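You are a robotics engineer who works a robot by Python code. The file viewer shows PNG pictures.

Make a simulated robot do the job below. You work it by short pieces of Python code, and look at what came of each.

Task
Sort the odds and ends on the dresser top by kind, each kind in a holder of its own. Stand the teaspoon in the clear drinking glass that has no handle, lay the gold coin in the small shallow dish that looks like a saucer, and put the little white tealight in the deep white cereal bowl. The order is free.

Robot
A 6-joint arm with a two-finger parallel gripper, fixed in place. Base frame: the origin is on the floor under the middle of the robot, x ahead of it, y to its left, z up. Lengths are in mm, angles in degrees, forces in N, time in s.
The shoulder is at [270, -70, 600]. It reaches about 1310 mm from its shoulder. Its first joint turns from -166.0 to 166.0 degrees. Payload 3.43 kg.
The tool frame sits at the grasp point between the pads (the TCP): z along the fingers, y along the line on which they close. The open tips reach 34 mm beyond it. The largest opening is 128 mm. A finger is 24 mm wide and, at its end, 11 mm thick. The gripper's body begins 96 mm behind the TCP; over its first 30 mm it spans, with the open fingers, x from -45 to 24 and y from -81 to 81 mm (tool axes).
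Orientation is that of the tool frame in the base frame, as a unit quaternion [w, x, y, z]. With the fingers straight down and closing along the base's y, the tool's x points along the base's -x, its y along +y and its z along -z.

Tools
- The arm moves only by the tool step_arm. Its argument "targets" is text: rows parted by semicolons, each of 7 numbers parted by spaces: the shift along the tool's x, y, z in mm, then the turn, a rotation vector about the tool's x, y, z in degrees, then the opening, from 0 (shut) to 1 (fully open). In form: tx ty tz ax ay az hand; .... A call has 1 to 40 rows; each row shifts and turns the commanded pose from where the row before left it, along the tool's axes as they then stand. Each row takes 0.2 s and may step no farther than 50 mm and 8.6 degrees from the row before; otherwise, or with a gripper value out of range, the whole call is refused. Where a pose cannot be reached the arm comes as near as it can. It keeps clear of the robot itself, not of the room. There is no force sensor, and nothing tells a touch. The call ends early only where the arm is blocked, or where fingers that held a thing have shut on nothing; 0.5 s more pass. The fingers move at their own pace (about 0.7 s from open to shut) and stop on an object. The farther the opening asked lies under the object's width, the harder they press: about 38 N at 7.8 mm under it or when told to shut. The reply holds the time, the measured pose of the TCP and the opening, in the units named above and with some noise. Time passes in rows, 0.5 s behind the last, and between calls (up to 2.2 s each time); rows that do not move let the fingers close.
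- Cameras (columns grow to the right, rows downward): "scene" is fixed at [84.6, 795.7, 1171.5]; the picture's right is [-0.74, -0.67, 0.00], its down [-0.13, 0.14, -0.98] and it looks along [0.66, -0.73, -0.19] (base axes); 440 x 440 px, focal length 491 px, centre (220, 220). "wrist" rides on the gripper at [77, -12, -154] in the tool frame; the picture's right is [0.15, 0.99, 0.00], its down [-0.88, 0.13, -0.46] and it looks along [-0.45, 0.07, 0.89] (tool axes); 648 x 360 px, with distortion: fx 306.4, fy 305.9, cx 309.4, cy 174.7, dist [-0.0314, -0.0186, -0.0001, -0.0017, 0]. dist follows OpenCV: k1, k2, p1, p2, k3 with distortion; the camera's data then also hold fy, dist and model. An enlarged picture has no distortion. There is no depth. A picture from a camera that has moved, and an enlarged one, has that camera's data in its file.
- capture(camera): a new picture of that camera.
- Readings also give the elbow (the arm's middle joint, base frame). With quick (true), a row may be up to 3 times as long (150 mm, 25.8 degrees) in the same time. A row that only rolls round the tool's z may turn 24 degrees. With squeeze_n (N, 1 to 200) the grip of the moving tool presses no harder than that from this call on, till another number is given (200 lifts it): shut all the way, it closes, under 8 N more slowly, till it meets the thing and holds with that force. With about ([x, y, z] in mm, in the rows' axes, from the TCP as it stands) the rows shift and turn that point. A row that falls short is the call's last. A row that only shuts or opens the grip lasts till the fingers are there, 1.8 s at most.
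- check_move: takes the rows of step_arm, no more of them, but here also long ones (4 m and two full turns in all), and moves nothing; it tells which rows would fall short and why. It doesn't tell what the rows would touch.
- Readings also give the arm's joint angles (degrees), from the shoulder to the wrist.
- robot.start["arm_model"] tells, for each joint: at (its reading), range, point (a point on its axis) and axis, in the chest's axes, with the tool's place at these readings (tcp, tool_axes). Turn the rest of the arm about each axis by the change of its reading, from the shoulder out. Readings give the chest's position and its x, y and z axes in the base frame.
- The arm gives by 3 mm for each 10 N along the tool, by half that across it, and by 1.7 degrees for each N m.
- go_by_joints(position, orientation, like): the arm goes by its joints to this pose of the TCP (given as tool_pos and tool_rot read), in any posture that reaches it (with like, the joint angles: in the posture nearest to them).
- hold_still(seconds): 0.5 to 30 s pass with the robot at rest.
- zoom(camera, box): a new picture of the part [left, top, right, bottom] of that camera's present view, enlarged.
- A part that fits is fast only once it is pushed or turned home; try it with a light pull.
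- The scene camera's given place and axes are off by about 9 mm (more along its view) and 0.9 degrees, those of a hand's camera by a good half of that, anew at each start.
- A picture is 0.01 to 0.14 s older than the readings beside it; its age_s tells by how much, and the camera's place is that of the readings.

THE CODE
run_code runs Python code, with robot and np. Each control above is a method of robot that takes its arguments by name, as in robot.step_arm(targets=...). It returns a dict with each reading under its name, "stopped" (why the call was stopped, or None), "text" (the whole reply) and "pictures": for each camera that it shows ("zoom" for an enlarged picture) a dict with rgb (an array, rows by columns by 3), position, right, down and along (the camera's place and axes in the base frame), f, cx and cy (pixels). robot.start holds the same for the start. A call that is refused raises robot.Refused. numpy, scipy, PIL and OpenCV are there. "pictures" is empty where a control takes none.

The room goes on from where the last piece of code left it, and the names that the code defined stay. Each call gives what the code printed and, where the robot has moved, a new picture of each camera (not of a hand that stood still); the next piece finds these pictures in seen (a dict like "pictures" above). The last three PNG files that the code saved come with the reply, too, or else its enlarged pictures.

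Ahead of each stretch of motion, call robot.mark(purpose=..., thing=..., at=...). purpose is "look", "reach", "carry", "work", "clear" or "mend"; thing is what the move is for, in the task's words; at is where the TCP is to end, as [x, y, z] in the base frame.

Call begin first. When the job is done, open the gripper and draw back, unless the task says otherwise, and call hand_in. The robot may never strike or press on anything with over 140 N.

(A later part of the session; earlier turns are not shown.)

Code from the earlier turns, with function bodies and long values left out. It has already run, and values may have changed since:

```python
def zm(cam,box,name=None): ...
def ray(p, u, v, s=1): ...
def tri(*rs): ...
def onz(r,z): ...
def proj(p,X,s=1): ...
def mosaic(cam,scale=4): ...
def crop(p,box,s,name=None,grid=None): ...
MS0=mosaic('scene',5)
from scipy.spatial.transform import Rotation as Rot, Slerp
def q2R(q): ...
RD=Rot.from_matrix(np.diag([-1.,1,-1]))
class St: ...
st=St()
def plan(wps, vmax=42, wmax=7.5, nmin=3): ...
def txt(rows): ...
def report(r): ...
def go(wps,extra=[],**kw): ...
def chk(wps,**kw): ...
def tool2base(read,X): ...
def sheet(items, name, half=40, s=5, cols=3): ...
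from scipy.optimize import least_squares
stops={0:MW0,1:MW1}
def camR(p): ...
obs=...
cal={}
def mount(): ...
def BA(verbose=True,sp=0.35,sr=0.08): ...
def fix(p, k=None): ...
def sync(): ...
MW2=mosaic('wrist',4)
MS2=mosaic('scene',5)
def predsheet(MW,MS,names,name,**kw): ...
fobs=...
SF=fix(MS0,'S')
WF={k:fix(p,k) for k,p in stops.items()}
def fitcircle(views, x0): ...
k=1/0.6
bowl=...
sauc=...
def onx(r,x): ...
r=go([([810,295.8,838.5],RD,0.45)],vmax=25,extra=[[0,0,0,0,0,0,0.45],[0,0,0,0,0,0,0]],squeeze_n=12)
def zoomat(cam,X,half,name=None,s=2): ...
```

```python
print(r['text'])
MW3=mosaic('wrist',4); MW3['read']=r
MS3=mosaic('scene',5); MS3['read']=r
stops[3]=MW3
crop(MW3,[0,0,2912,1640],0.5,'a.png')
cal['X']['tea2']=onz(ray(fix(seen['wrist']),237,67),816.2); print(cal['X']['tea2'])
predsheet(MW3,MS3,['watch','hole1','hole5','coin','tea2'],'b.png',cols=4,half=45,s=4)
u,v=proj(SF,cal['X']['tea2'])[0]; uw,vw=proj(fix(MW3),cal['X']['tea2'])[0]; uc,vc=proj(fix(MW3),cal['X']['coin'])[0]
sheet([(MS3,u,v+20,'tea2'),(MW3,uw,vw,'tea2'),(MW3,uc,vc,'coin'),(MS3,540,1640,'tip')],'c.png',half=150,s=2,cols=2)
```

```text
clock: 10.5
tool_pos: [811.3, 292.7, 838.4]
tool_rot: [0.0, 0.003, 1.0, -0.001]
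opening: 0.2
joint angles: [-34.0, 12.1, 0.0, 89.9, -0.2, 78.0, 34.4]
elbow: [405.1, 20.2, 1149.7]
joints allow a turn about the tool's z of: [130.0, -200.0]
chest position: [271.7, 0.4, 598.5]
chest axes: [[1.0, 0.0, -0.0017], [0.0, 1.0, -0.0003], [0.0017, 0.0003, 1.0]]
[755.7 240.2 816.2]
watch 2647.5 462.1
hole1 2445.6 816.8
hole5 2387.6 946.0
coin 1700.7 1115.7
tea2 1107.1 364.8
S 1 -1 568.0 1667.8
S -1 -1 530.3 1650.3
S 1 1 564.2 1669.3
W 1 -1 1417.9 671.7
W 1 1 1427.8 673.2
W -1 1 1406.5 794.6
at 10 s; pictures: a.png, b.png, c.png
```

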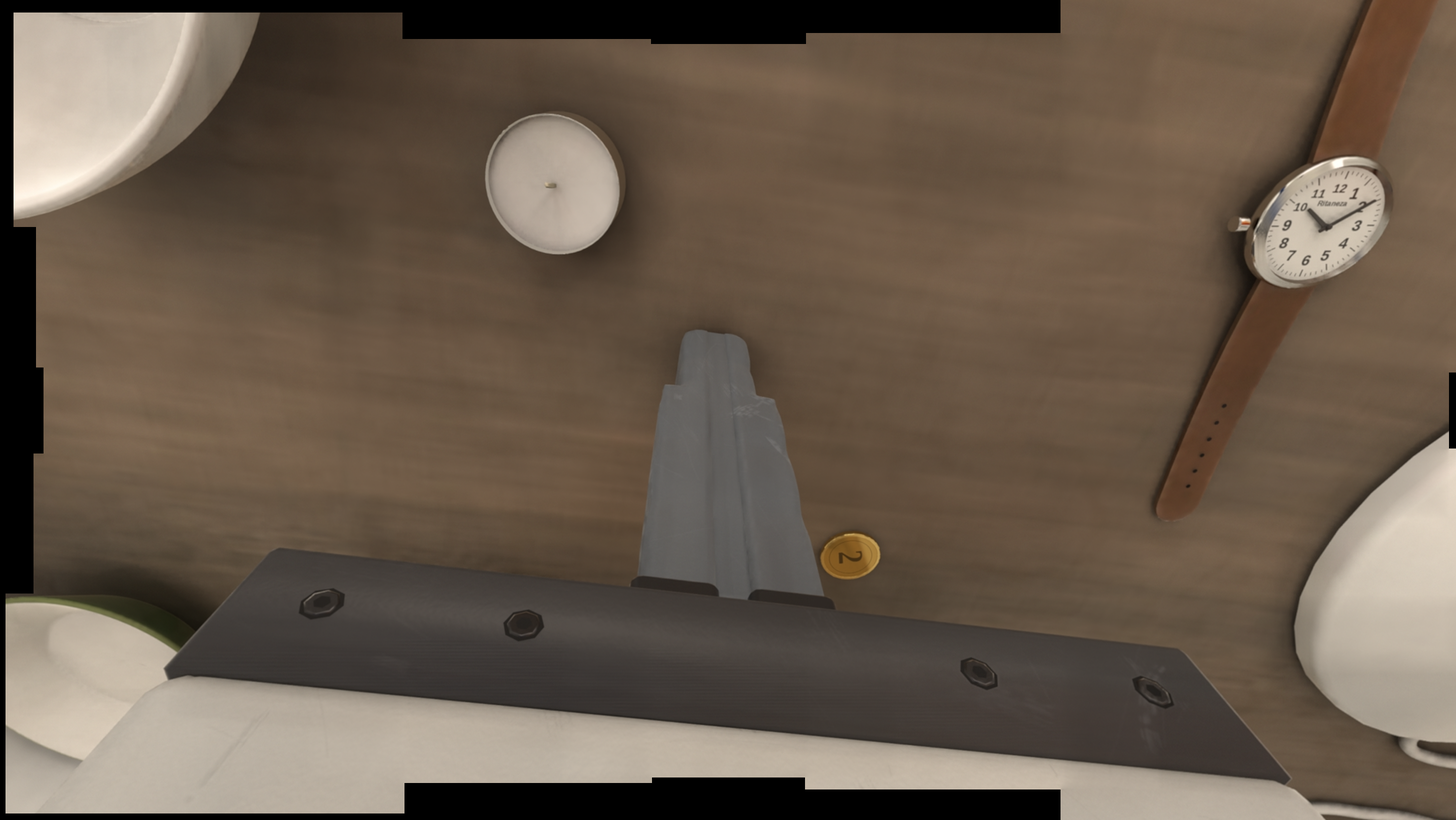

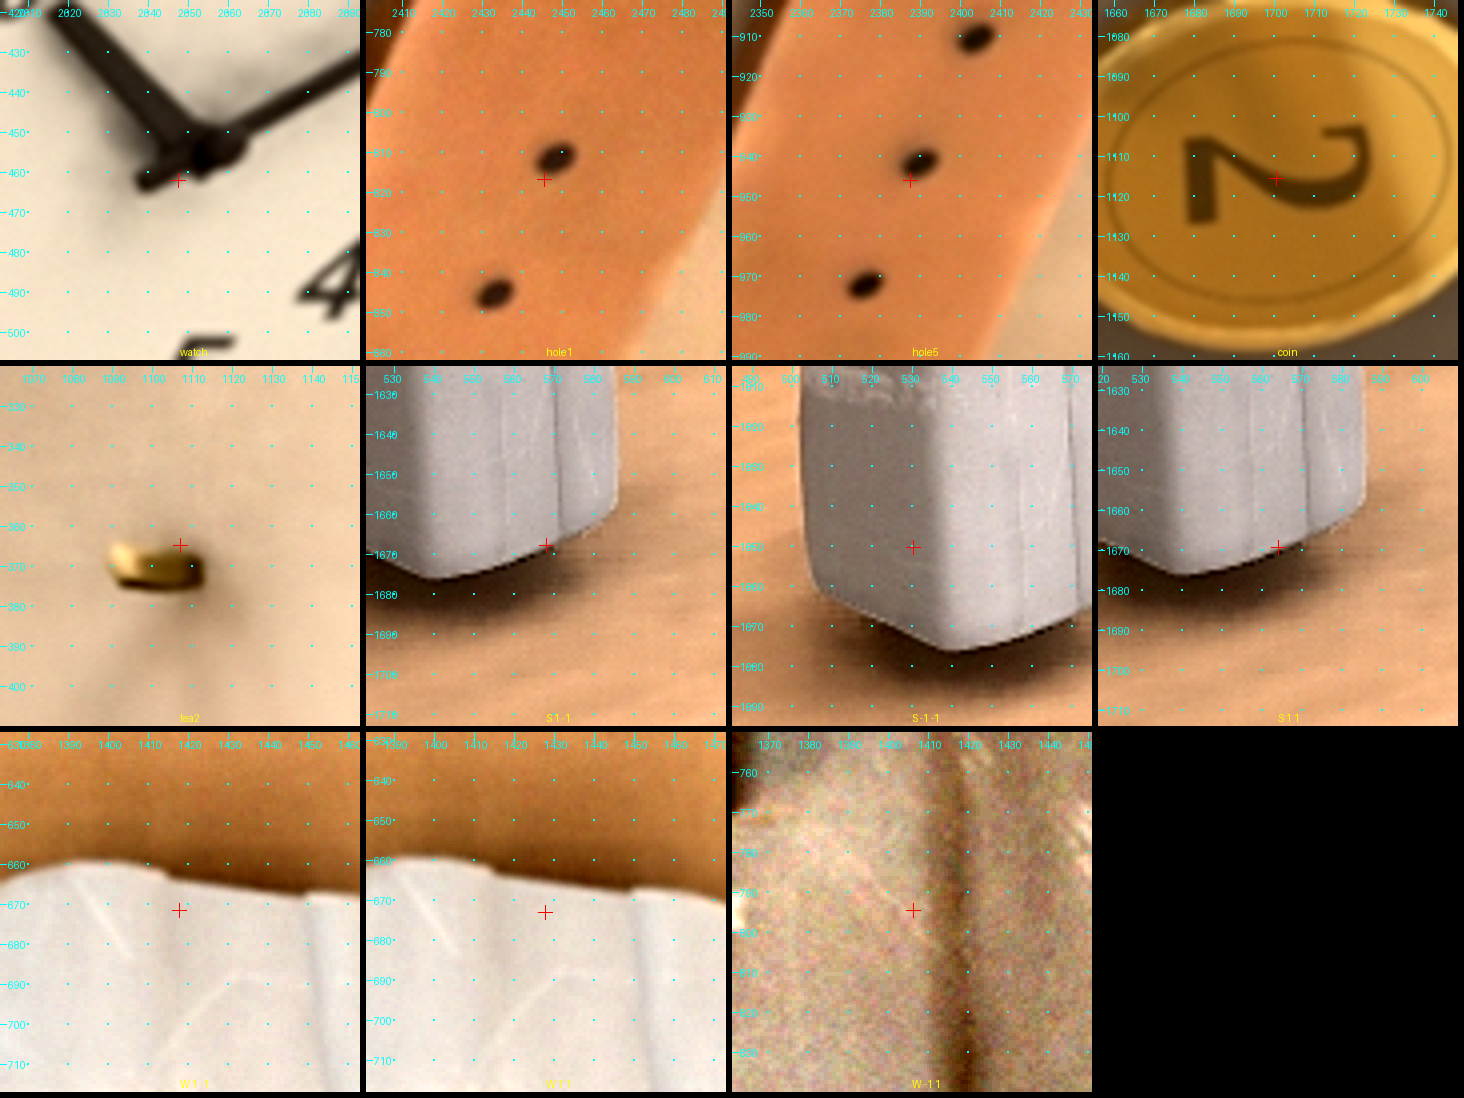

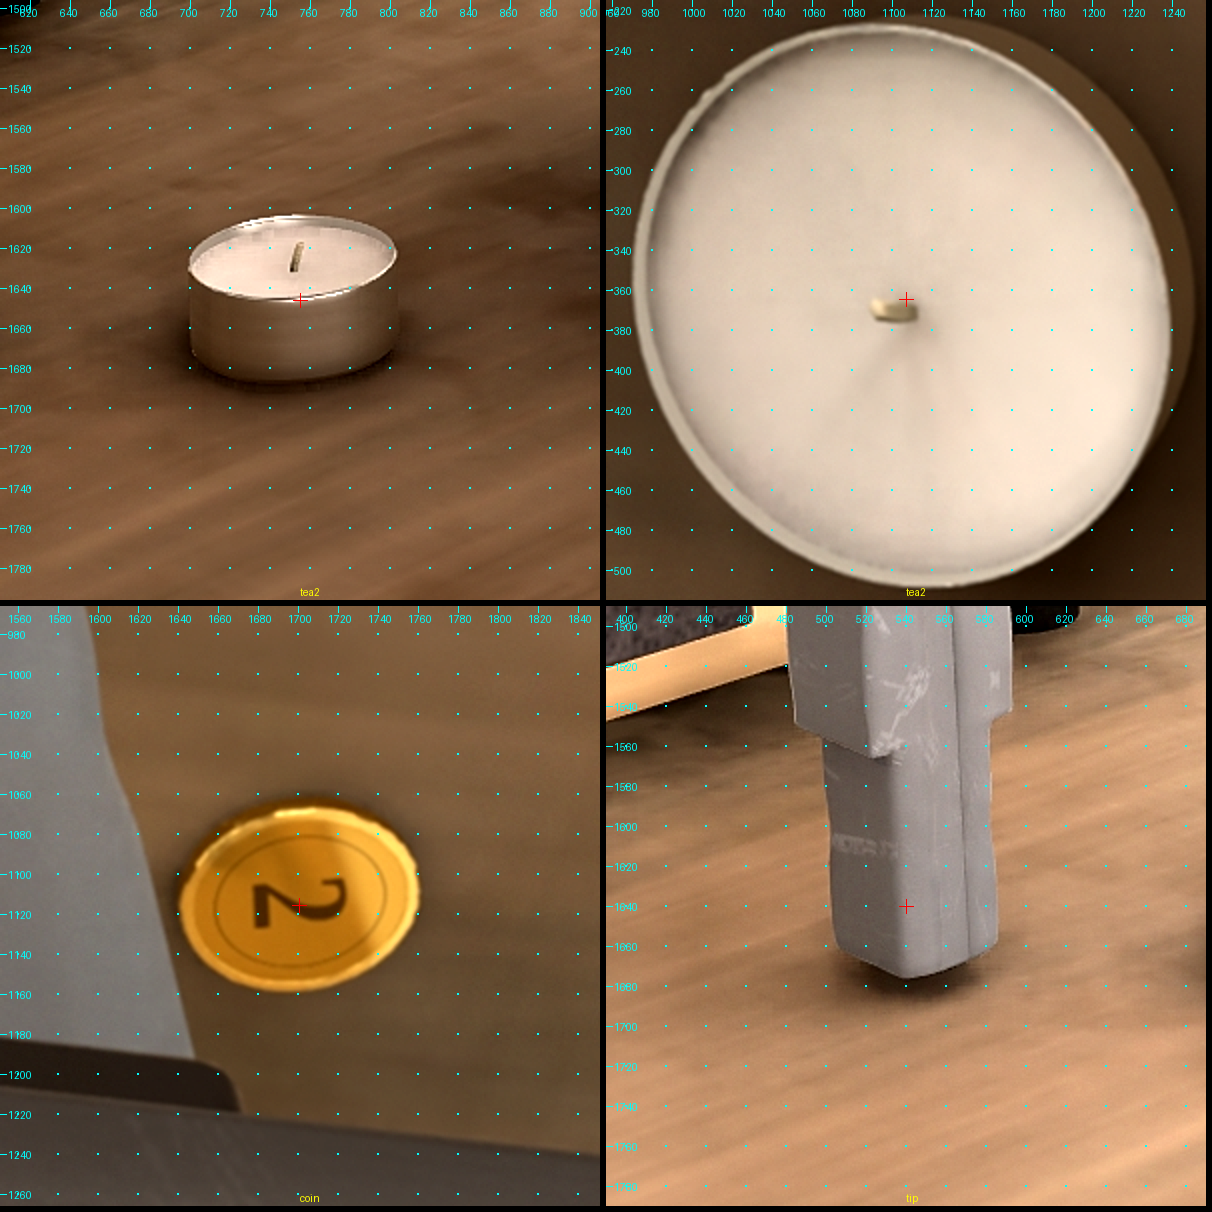

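```python
for k,p in stops.items():
    Rt=camR(p)*cal['Rm'].inv()
    print(k,p['position'],Rt.inv().apply(p['position']-np.array(p['read']['tool_pos'])).round(2),np.degrees((Rt*RD.inv()).as_rotvec()).round(2),np.degrees((q2R(p['read']['tool_rot'])*RD.inv()).as_rotvec()).round(2))
    pp=p['read']['pictures'].get('wrist')
    if pp is not None: print('   reply pic',pp['position'],np.degrees((camR(pp)*cal['Rm'].inv()*RD.inv()).as_rotvec()).round(2),pp['age_s'])
print(seen['wrist']['position'],seen['wrist']['right'],MW3['right'])
print(robot.check_move(targets='0 0 0 0 0 0 0'))
```

```text
0 [ 289.8  434.8 1315.3] [  77.24  -11.7  -154.13] [ 0.   -0.02 -0.01] [ 0.11  0.   -0.11]
   reply pic [ 289.8  434.8 1315.3] [ 0.   -0.02 -0.01] 0.047
1 [ 701.6  289.6 1139.9] [  77.05  -12.79 -153.43] [0.11 0.07 0.31] [0.   0.11 0.34]
2 [ 734.1  284.3 1038.4] [  76.79  -11.46 -152.64] [-0.34  0.07  0.04] [-0.34  0.    0.11]
3 [732.4 283.  993. ] [  78.89  -10.88 -154.53] [-0.31  0.01 -0.25] [-0.11  0.   -0.34]
[732.4 283.  993. ] [-0.1425  0.9898 -0.0035] [-0.1425  0.9898 -0.0035]
{'stopped': None, 'text': 'every row is in reach', 'every row is in reach': '', 'pictures': {}}
at 10 s; pictures: scene, wrist
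```

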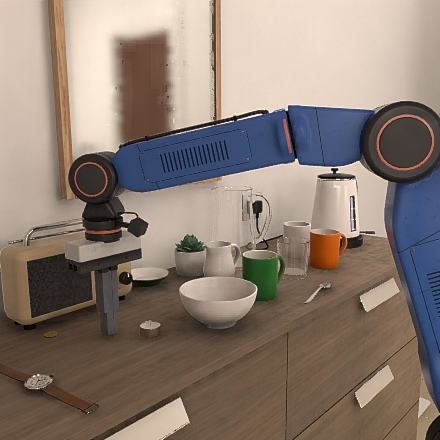

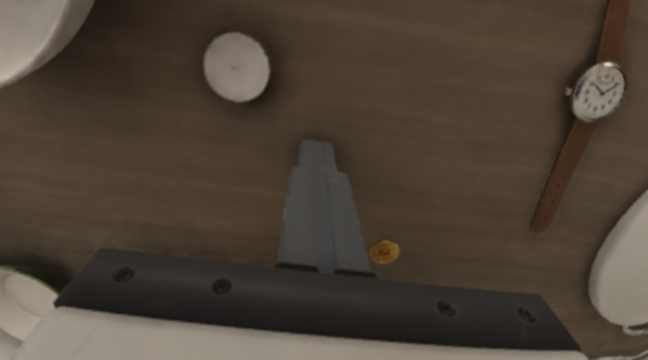

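```python
obs['watch'][3]=(2652,456); obs['hole1'][3]=(2448.5,811.8); obs['hole5'][3]=(2389.8,941.8); obs['coin'][3]=(1701,1113.8)
obs['tea2']={3:(1106.5,370.5),'S':(751.5,1624.5)}
TM=np.array([77.24,-11.7,-154.13]); RM=cal['Rm']
def mount(): return RM,TM
def toolpose(p):
    Rt=camR(p)*RM.inv(); return p['position']-Rt.apply(TM),Rt
def adopt(p,r):
    p['reply']=r; p['read']=dict(r); p['read']['tool_pos']=toolpose(p)[0]
for k,p in stops.items(): adopt(p,p['read']); print(k,p['read']['tool_pos'].round(1),p['reply']['tool_pos'])
BA(sp=0.4,sr=0.1)
SF=fix(MS0,'S'); WF={k:fix(p,k) for k,p in stops.items()}
print('tea rim',fitcircle([(WF[3],[(970,350),(1092,226),(1239,385),(1125,508),(1000,269)]),(SF,[(700,1631),(803.5,1622),(752,1603),(745,1646)])],[756,240,816,19]))
print('coin rim',fitcircle([(WF[3],[(1641,1116),(1760,1110),(1705,1067),(1695,1158.5)]),(SF,[(219,1675),(290,1666),(266,1656),(243,1685)])],[889,365,801.6,13]))
print('tea base',[onz(ray(SF,742,1686),z) for z in (799,800)])
```

```text
0 [ 367.1  446.5 1161.2] [367.1, 446.5, 1161.2]
1 [778.6 302.  985.7] [778.4, 303.1, 986.4]
2 [811.1 295.1 884.1] [810.7, 294.9, 885.6]
3 [809.7 293.5 838.8] [811.3, 292.7, 838.4]
cost 17.097824583906263 wrist [-0.19  0.05 -0.28  7.16 -5.22 -4.65] scene [ 1.000e-02 -1.000e-01  2.400e-01  9.600e+00 -1.361e+01  3.100e+00] finger [-0.32  0.74  0.03]
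0 [0.05 0.02 0.05 0.13 0.19 0.03]
1 [-0.02 -0.03  0.02 -0.2  -0.06 -0.15]
2 [ 0.02  0.02  0.07 -0.34 -0.22  0.43]
3 [-0.01 -0.03 -0.04  0.43  0.11 -0.29]
watch [736.4 470.1 808.1] [0.49 0.47 0.64]
crown [739.3 446.3 805.8] [0.5  0.45 0.65]
buckA [635.8 444.6 800.9] [0.81 0.63 0.81]
buckB [632.6 465.4 800.9] [0.81 0.62 0.82]
coin [889.6 365.1 800.5] [0.56 0.37 0.71]
tea [810.4 295.  815.2] [0.41 0.32 0.65]
hole1 [800.  478.9 801.8] [0.49 0.47 0.68]
hole5 [827.6 482.8 801.7] [0.51 0.47 0.7 ]
grA [924.4 251.1 826.5] [0.74 0.48 0.79]
grB [924.4 381.9 826.4] [0.67 0.44 0.76]
gap [597.7  29.1 779.7] [1.57 1.92 1.33]
tea2 [757.1 240.1 815.7] [0.45 0.4  0.7 ]
tea rim (array([757.6, 240. , 815.7,  19. ]), array([ 0.1,  0.7, -0.4,  0.3, -0.9, -0.4,  0.3,  0.9,  0.9]))
coin rim (array([889.7, 365. , 800.4,  12.3]), array([-0.2, -0. , -0.1,  0.3, -0.3,  0.3,  0.2,  0.7]))
tea base [array([747.5, 253.4, 799. ]), array([745.7, 254.8, 800. ])]
at 10 s; pictures: none, as the robot has not moved
```

```python
st.p=np.array([810.8,293.1,838.]); st.R=Rot.from_rotvec(np.radians([-0.2,0,-0.28]))*RD
robot.mark(purpose='mend',thing='little white tealight',at=[757.5,240,836])
st.h=0.5
r=go([([805,287,866],RD,0.5),([764,246,872],RD,0.5),([757.5,240,856],RD,0.5),([757.5,240,835.5],RD,0.5)],vmax=20)
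def now():
    p=robot.capture(camera='wrist')['pictures']['wrist']; t,R=toolpose(p); print('now',t.round(1),np.degrees((R*st.R.inv()).as_rotvec()).round(2)); return t,R
now()
a=zoomat('scene',[757,240,815],37,'a.png'); b=zoomat('wrist',[757,240,815],60,'b.png')
```

```text
t 12.5 stopped None pos [757.5, 240.7, 836.2] err [0.  0.7 0.7] roterr [ 0.11 -0.23  0.11] open 64.2 q [-32.7, 4.8, 0.0, 99.5, -0.1, 75.4, 32.6]
now [757.6 242.3 836. ] [-0.02 -0.22  0.01]
at 13 s; pictures: scene, wrist, a.png, b.png
```

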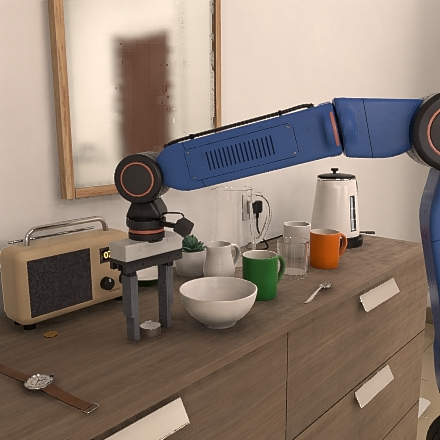

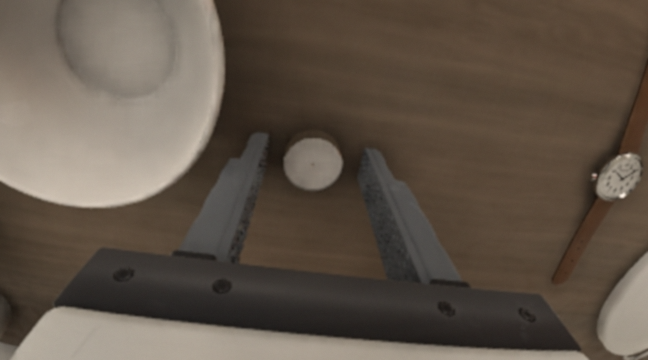

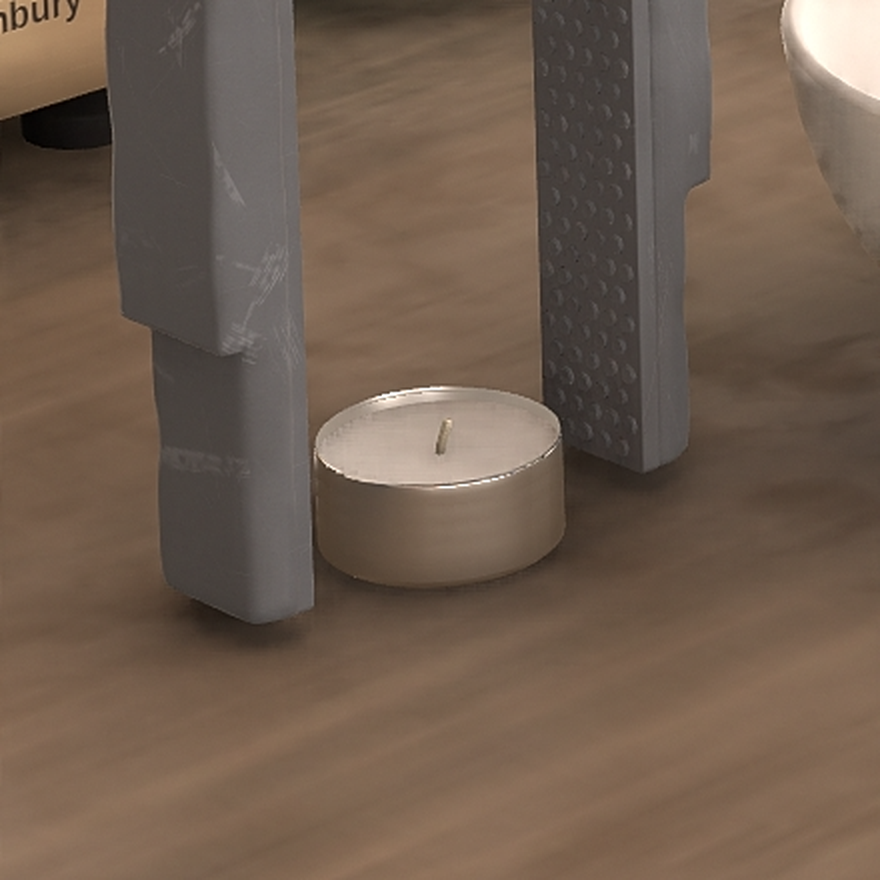

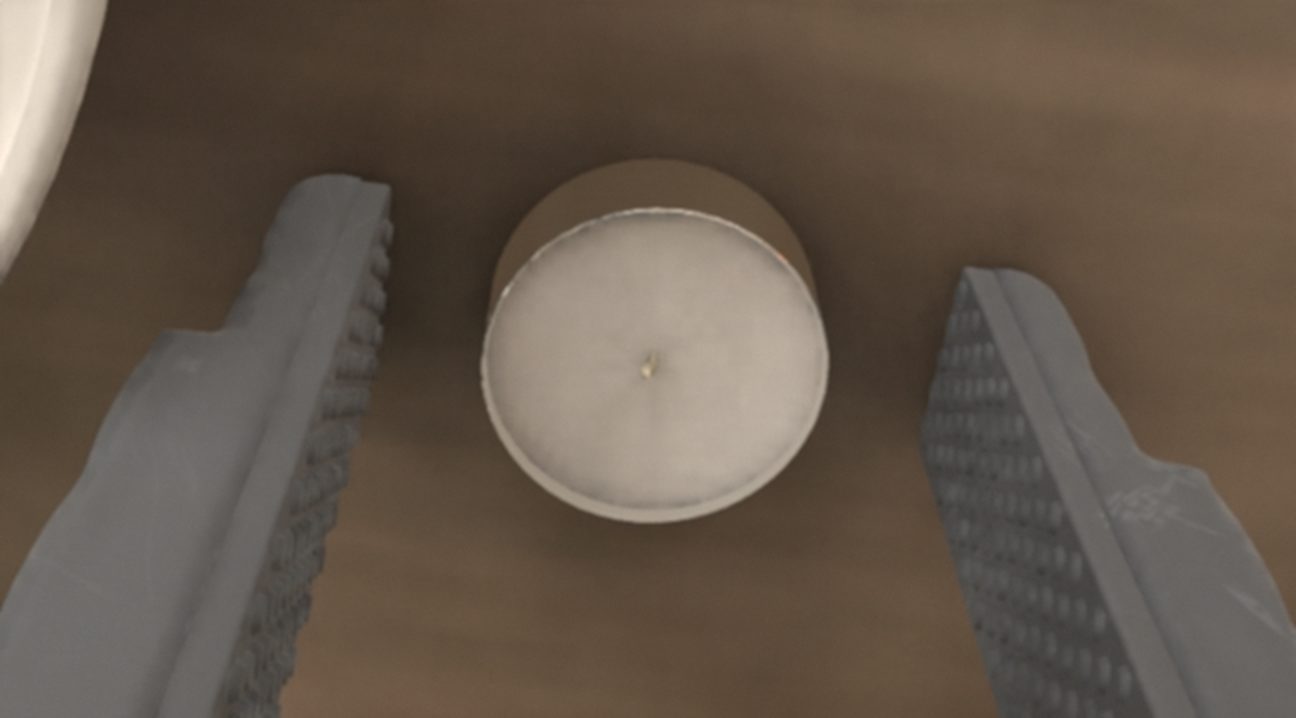

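```python
MW4=mosaic('wrist',4); adopt(MW4,r)
MS4=mosaic('scene',5)
def grip(ws,**kw):
    rows=[[0,0,0,0,0,0,w/128] for w in ws]
    r=robot.step_arm(targets=txt(rows),**kw); st.h=rows[-1][6]; st.last=r; report(r); return r
robot.mark(purpose='mend',thing='little white tealight',at=[757.5,240,836])
r=grip([46,41,37,33],squeeze_n=7)
now()
a=zoomat('scene',[757,240,815],37,'a.png'); b=zoomat('wrist',[757,240,815],60,'b.png')
crop(MW4,[0,0,1456,1100],1,'c.png')
```

```text
t 14.9 stopped None pos [757.3, 240.6, 835.9] err [-0.2  0.6  0.4] roterr [ 0.    0.23 -0.  ] open 37.1 q [-32.6, 4.9, 0.0, 99.4, 0.1, 75.7, 32.4]
now [757.4 241.2 835.4] [-0.03  0.22  0.02]
at 15 s; pictures: scene, wrist, a.png, b.png, c.png
```

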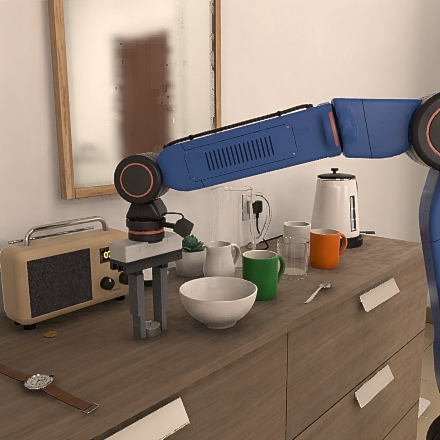

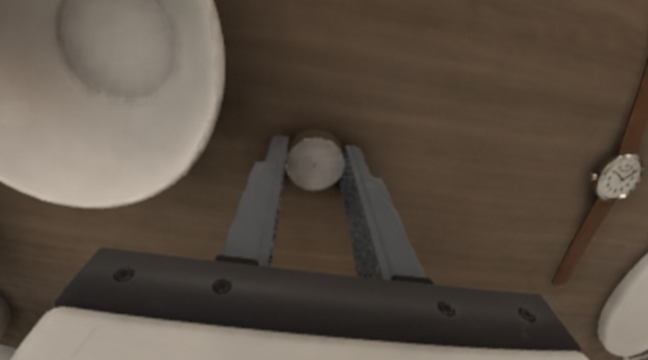

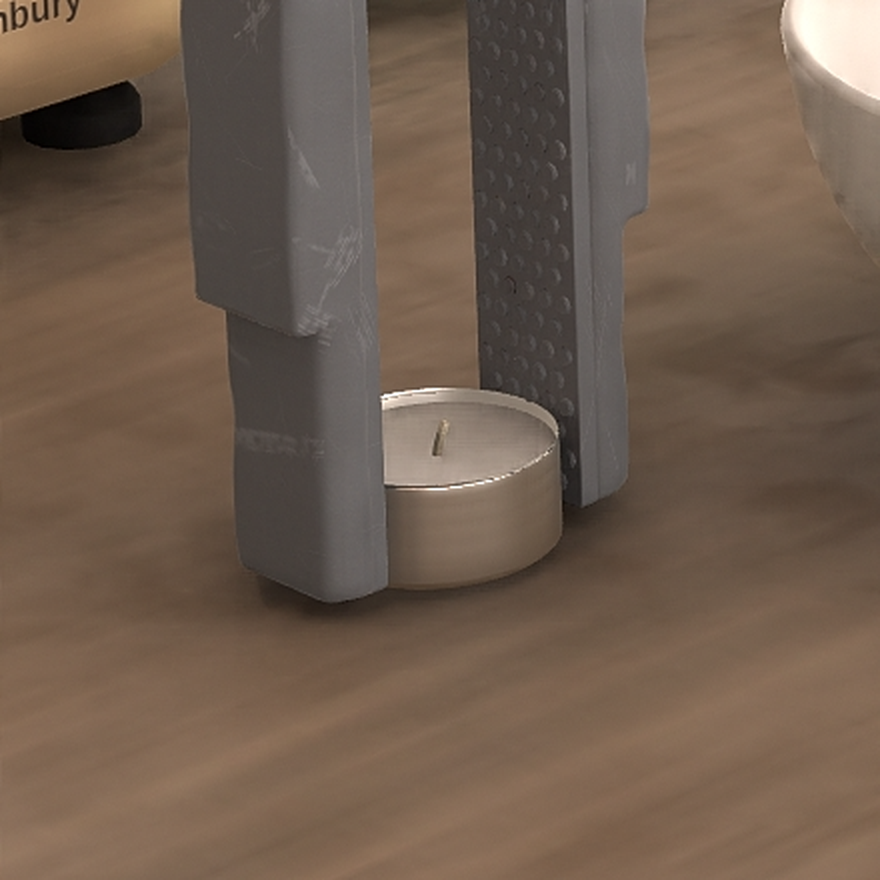

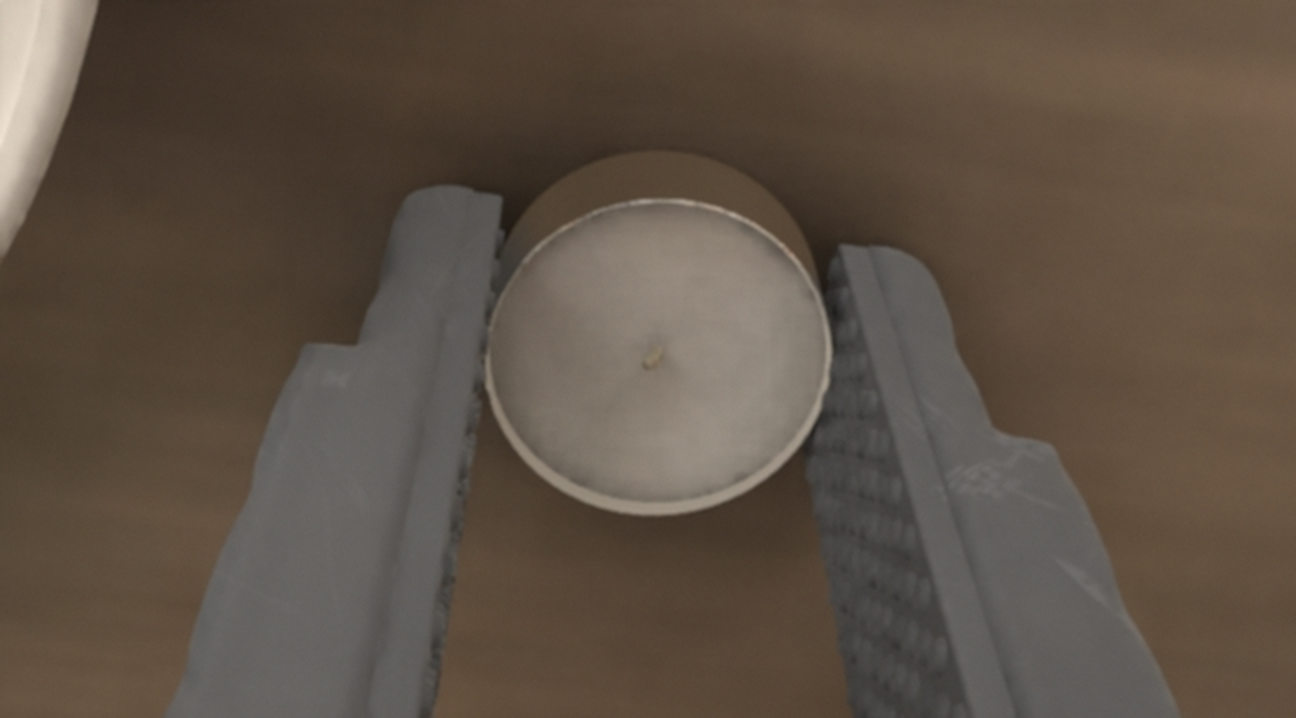

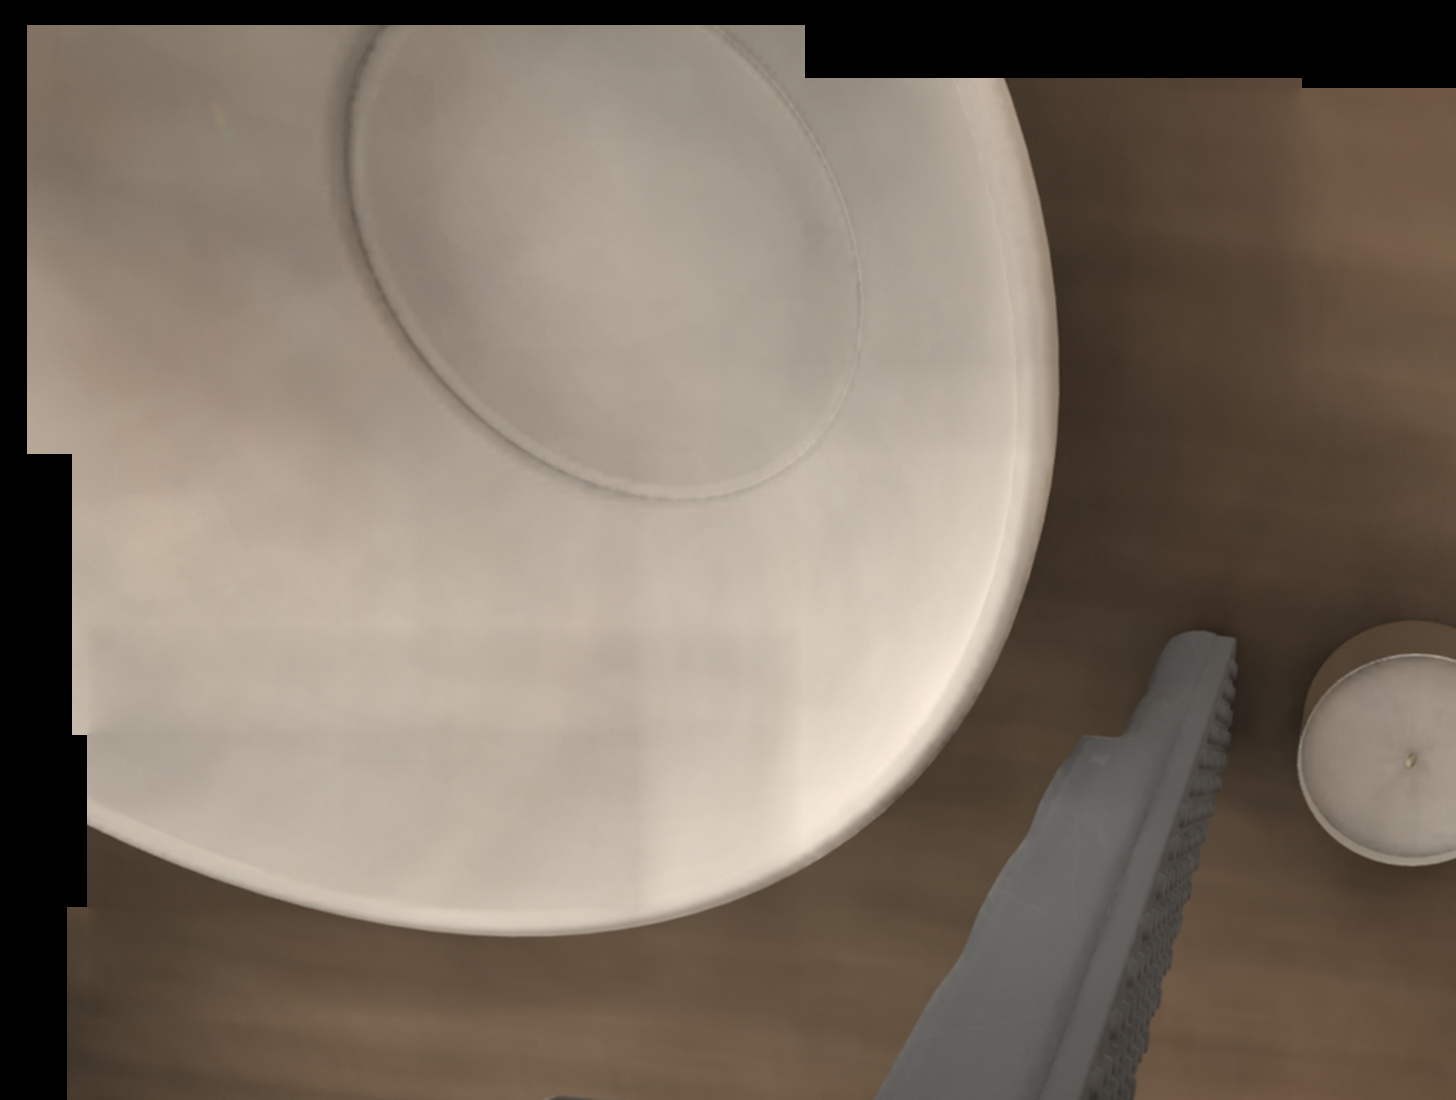

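```python
WF[4]=fix(MW4)
fl4=[(388,27),(351,150),(400,325),(520,448),(680,499),(815,445),(861,300),(810,133),(712,27)]
fl1=np.array([(272,20),(370,116),(422,60),(310,87)])*2
print(fitcircle([(WF[4],fl4),(WF[1],fl1)],[699,119,808,34]))
print(fitcircle([(SF,np.array([(538,868),(771,868)])/0.6),(WF[1],np.array([(320,220),(200,176),(120,96)])*2),(WF[2],np.array([(140,182),(30,161)])*2),(WF[4],[(90,826),(300,906),(520,936),(800,868)])],[700,120,868,75]))
robot.mark(purpose='carry',thing='little white tealight',at=[699,119,845])
h=st.h
r=go([([756,236,885],RD,h),([745,212,925],RD,h),([712,145,928],RD,h),([699.5,119,895],RD,h)],vmax=32)
now()
MW5=mosaic('wrist',4); adopt(MW5,r)
MS5=mosaic('scene',5)
crop(MW5,[0,0,2912,1640],0.5,'a.png'); crop(MW5,[1000,300,1900,900],1.5,'b.png')
```

```text
(array([700.6, 119.6, 809.2,  33.9]), array([ 0. , -2.2,  1. ,  0.1, -0.5,  2.2, -0.9,  1.1, -0.4,  5.4,  0.6,
       -2.3, -4.5]))
(array([699.9, 119.3, 867.6,  74.5]), array([-3.5,  1.7, -2.3, -2.3, -2.3,  1.2,  2.4,  0.4,  0.6,  0.1,  0.2]))
t 17.1 stopped None pos [700.1, 119.8, 895.8] err [0.6 0.8 0.8] roterr [ 0.11 -0.23  0.11] open 37.1 q [-23.9, -6.6, 0.0, 104.9, 0.0, 81.5, 23.8]
now [699.6 120.3 894.4] [ 0.   -0.17  0.09]
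at 17 s; pictures: scene, wrist, a.png, b.png
```

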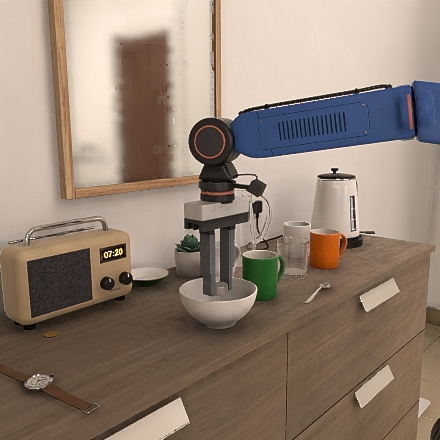

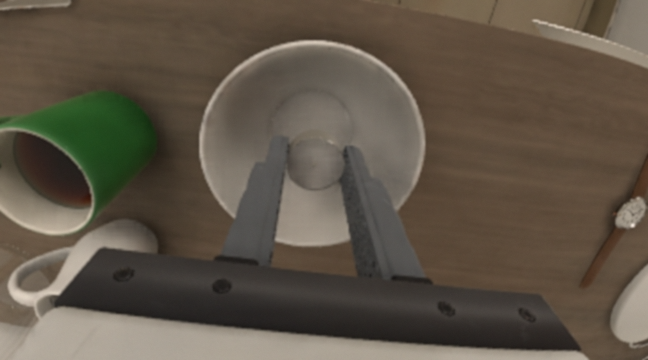

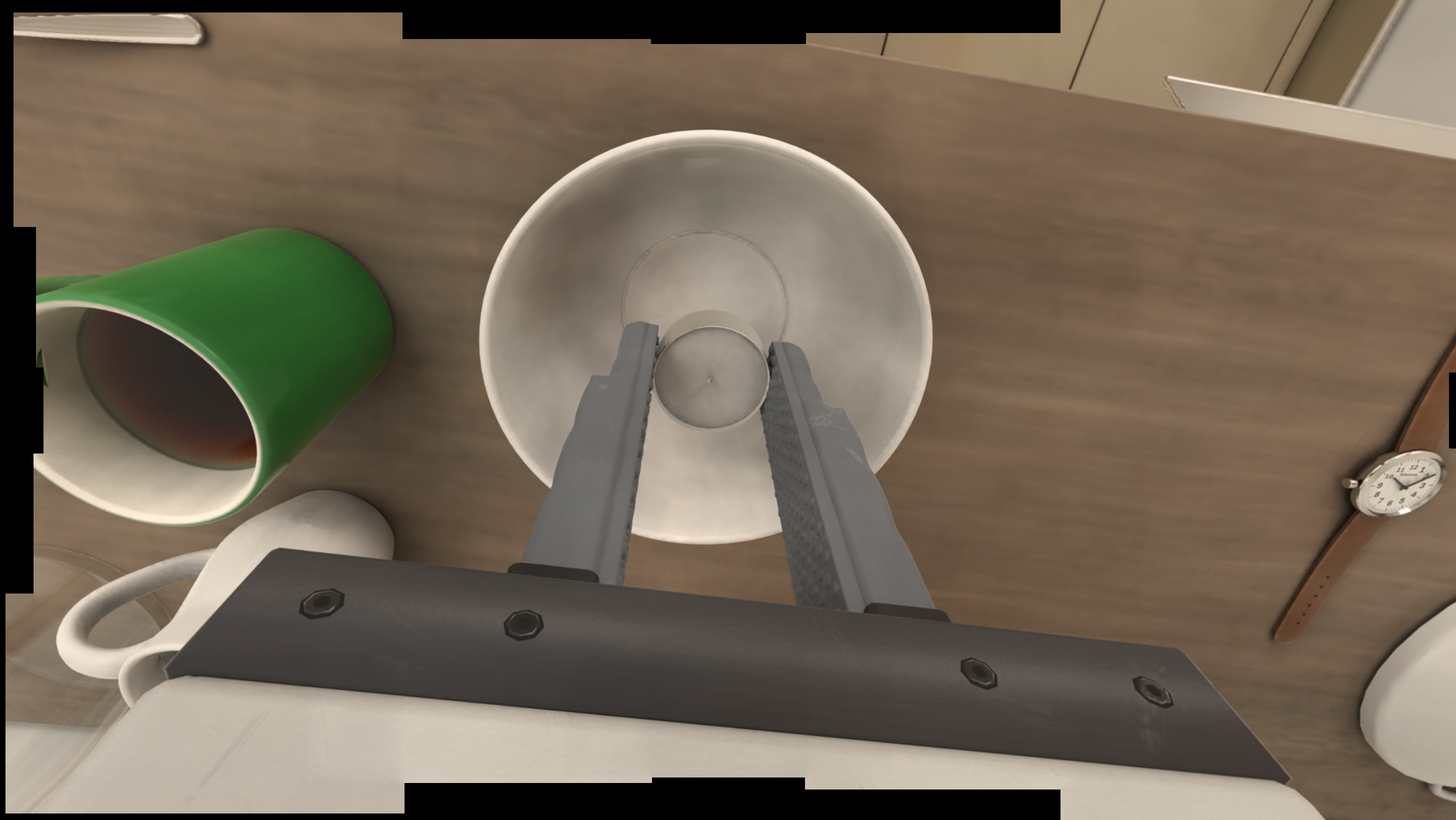

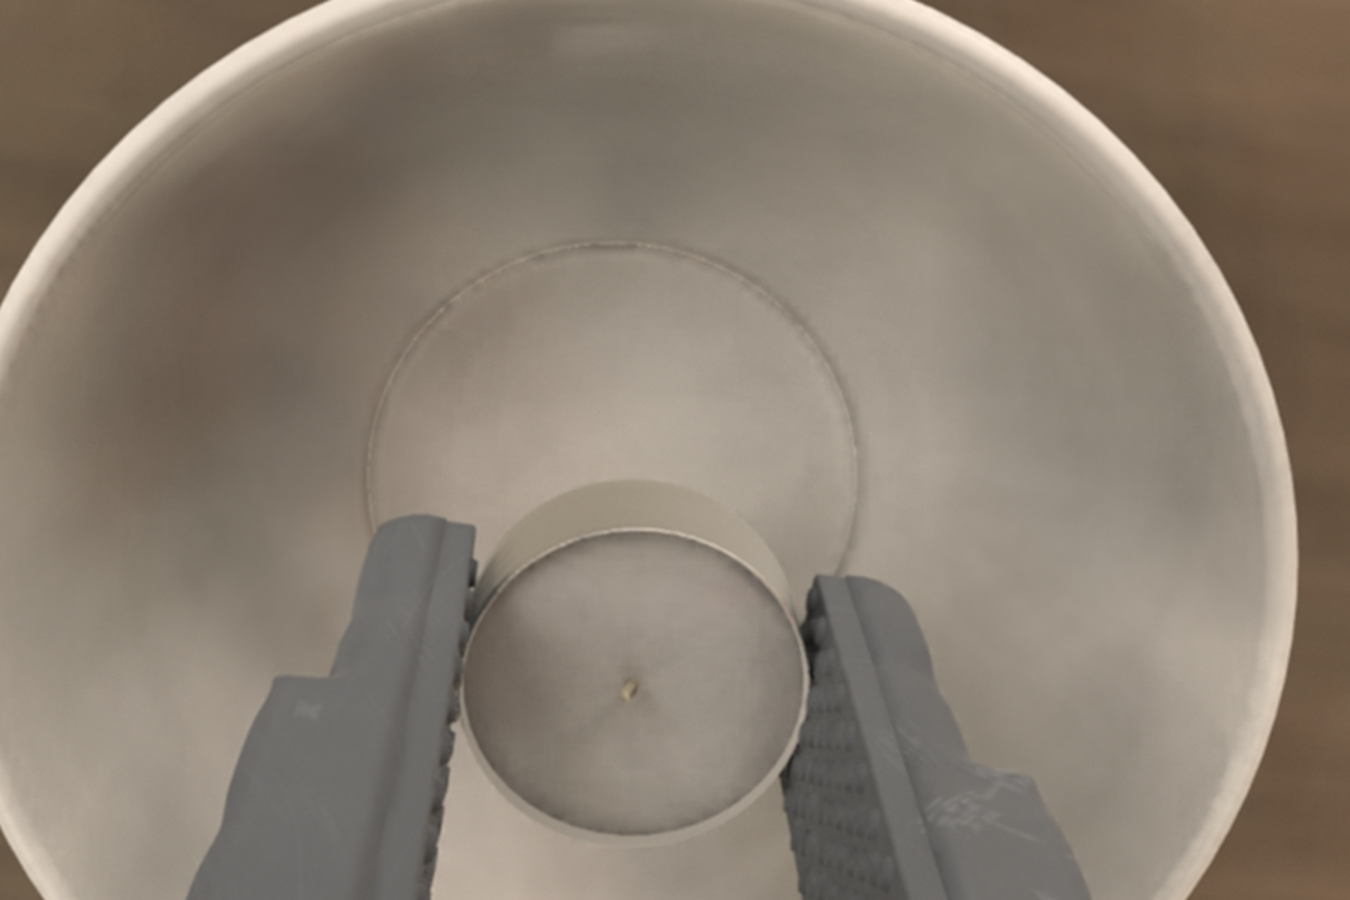

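```python
WF[5]=fix(MW5)
fl5=np.array([(368,470),(410,345),(500,270),(610,243),(740,275),(830,375),(857,470),(842,565)])/1.5+[1000,300]
c,e=fitcircle([(WF[4],fl4),(WF[5],fl5)],[699,119,808,34]); print(c,e)
assert abs(c[2]-809)<2.5
zt=835.3+(c[2]-0.7-799)
robot.mark(purpose='carry',thing='little white tealight',at=[700,119,float(zt)])
r=go([([700,118.8,zt+8],RD,h),([700,118.8,zt],RD,h)],vmax=14)
robot.mark(purpose='clear',thing='little white tealight',at=[700,119,float(zt)])
r=grip([44])
now()
b=zoomat('wrist',[700,119,825],70,'b.png')
MW6=mosaic('wrist',4); adopt(MW6,r)
```

```text
[700.8 118.7 807.4  34.3] [-0.4 -2.   1.4  0.4 -0.6  1.2 -2.4 -0.6 -2.1 -0.9  0.8  1.1  2.   3.1
 -0.4  0.7  2. ]
t 18.6 stopped None pos [700.5, 118.9, 844.0] err [0.5 0.1 1. ] roterr [ 0.11 -0.23  0.11] open 37.1 q [-23.8, -6.0, 0.0, 110.3, 0.0, 75.4, 23.7]
t 19.7 stopped None pos [700.1, 118.4, 843.7] err [ 0.1 -0.4  0.7] roterr [ 0.11 -0.11  0.11] open 43.5 q [-23.8, -6.1, 0.0, 110.4, 0.0, 75.4, 23.7]
now [699.7 119.8 843.5] [-0.04 -0.03  0.08]
at 20 s; pictures: scene, wrist, b.png
```

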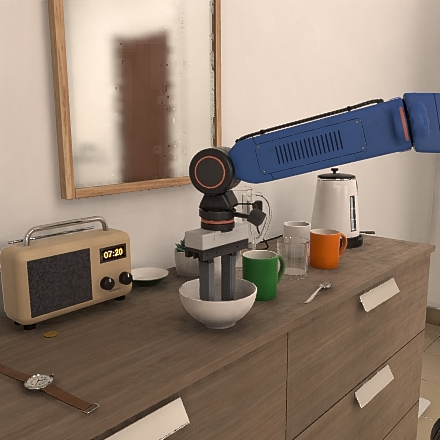

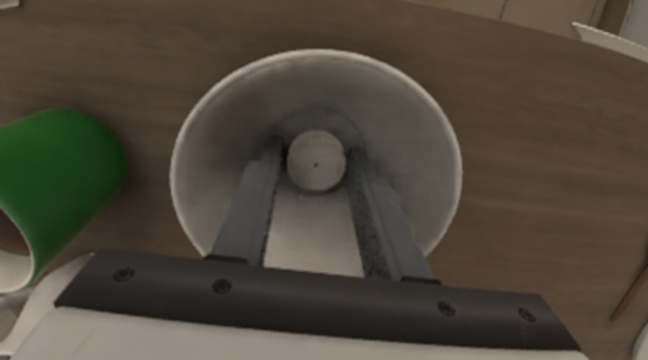

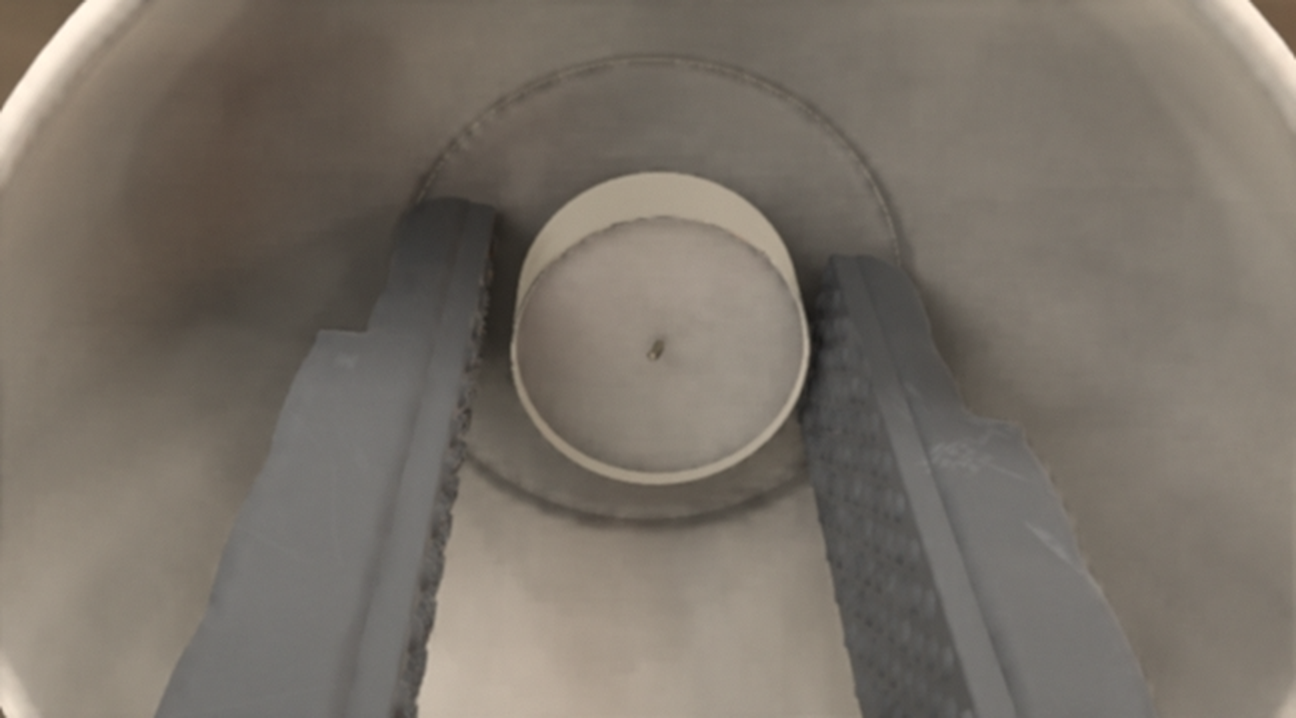

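```python
Rt,pt=cal['tools'][0]
def intool(r,Rt,pt): return Rt.inv().apply(r[0]-pt),Rt.inv().apply(r[1])
def cc(u,v): return intool(ray(SF,950+u/2.6,v/2.6),Rt,pt)
print('lens',[onx(cc(283,338),x) for x in (-25,-30,-35,-40)])
print('module corner',[onx(cc(375,362),x) for x in (-35,-40,-45)])
print('rail corner',[onx(cc(1040,480),x) for x in (-15,-20,-24)])
def tiltY(a): return Rot.from_rotvec([0,-np.radians(a),0])*RD
RC=tiltY(10); print(RC.as_matrix().round(3))
PC=np.array([885.7,365,799])-RC.apply([12,0,34]); print(PC)
wps=[([702,121,900],RD,44/128),([735,170,932],tiltY(2),44/128),([850,335,905],tiltY(9),44/128),(PC+[-12,0,32],RC,44/128)]
rows,poses=plan(wps,vmax=38)
for p,R,hh in poses: print(p.round(0),'tip',(p+R.apply([0,0,34])).round(0),'module',(p+R.apply([-45,0,-96])).round(0))
chk(wps+[(PC,RC,0.3)])
```

```text
lens [array([-25. ,  14.9, -95.4]), array([-30. ,   9.6, -96.8]), array([-35. ,   4.2, -98.2]), array([-40. ,  -1.2, -99.6])]
module corner [array([-35. ,  -5. , -97.9]), array([-40. , -10.6, -99.3]), array([ -45. ,  -16.1, -100.7])]
rail corner [array([-15. , -54.1, -94. ]), array([-20. , -60.8, -95.4]), array([-24. , -66.2, -96.5])]
[[-0.985  0.     0.174]
 [ 0.     1.     0.   ]
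 [-0.174  0.    -0.985]]
[891.613655   365.         834.56724173]
[700. 119. 857.] tip [700. 119. 823.] module [745. 119. 953.]
[701. 120. 884.] tip [701. 120. 850.] module [746. 120. 980.]
[706. 126. 911.] tip [706. 126. 877.] module [ 750.  126. 1007.]
[726. 156. 929.] tip [727. 156. 895.] module [ 768.  156. 1027.]
[746. 186. 932.] tip [747. 186. 898.] module [ 786.  186. 1030.]
[766. 216. 930.] tip [768. 216. 896.] module [ 804.  216. 1029.]
[786. 248. 926.] tip [789. 248. 892.] module [ 822.  248. 1026.]
[807. 278. 921.] tip [811. 278. 887.] module [ 841.  278. 1022.]
[828. 307. 914.] tip [833. 307. 881.] module [ 859.  307. 1016.]
[848. 332. 906.] tip [853. 332. 872.] module [ 877.  332. 1008.]
[865. 351. 889.] tip [871. 351. 856.] module [894. 351. 991.]
[876. 361. 873.] tip [882. 361. 839.] module [904. 361. 975.]
[880. 365. 867.] tip [886. 365. 833.] module [907. 365. 969.]
12 every row is in reach
at 20 s; pictures: scene, wrist
```

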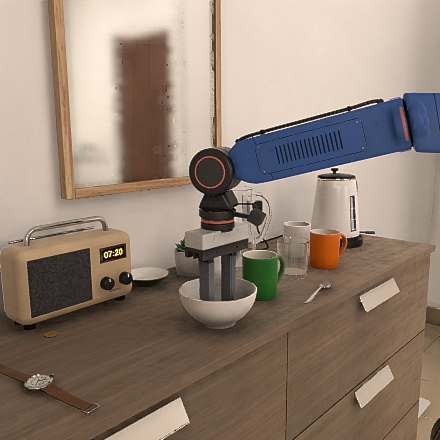

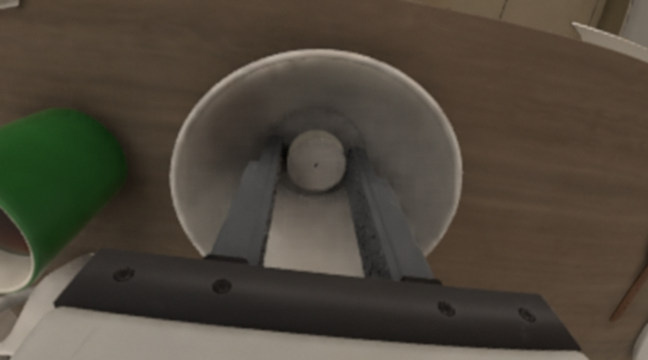

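```python
robot.mark(purpose='clear',thing='little white tealight',at=[705,125,918])
r=go([([700,119,875],RD,44/128),([705,125,918],RD,44/128)],vmax=38)
PH=PC+[-1.5,-0.6,8]
robot.mark(purpose='reach',thing='gold coin',at=PC.round(1).tolist())
r=go([([760,205,925],tiltY(4),44/128),([850,337,895],tiltY(9.5),38/128),(PC+[-9,-0.6,30],RC,38/128),(PH,RC,38/128)],vmax=38)
now()
MW7=mosaic('wrist',4); adopt(MW7,r)
MS7=mosaic('scene',5)
a=zoomat('scene',[890,365,805],37,'a.png'); b=zoomat('wrist',[890,365,803],45,'b.png'); c=crop(MS7,[0,900,700,1800],1.2,'c.png')
```

```text
t 20.9 stopped None pos [706.3, 126.1, 917.0] err [ 1.3  1.1 -1. ] roterr [ 0.11 -0.11  0.11] open 43.5 q [-24.3, -5.9, 0.0, 101.6, 0.0, 84.1, 24.1]
t 24.2 stopped None pos [891.2, 365.5, 843.0] err [1.1 1.1 0.4] roterr [-0.01  0.02  0.11] open 37.1 q [-37.1, 19.4, 0.0, 79.6, -6.2, 73.1, 38.4]
now [891.4 365.3 843.1] [-0.1  -0.02  0.07]
at 24 s; pictures: scene, wrist, a.png, b.png, c.png
```

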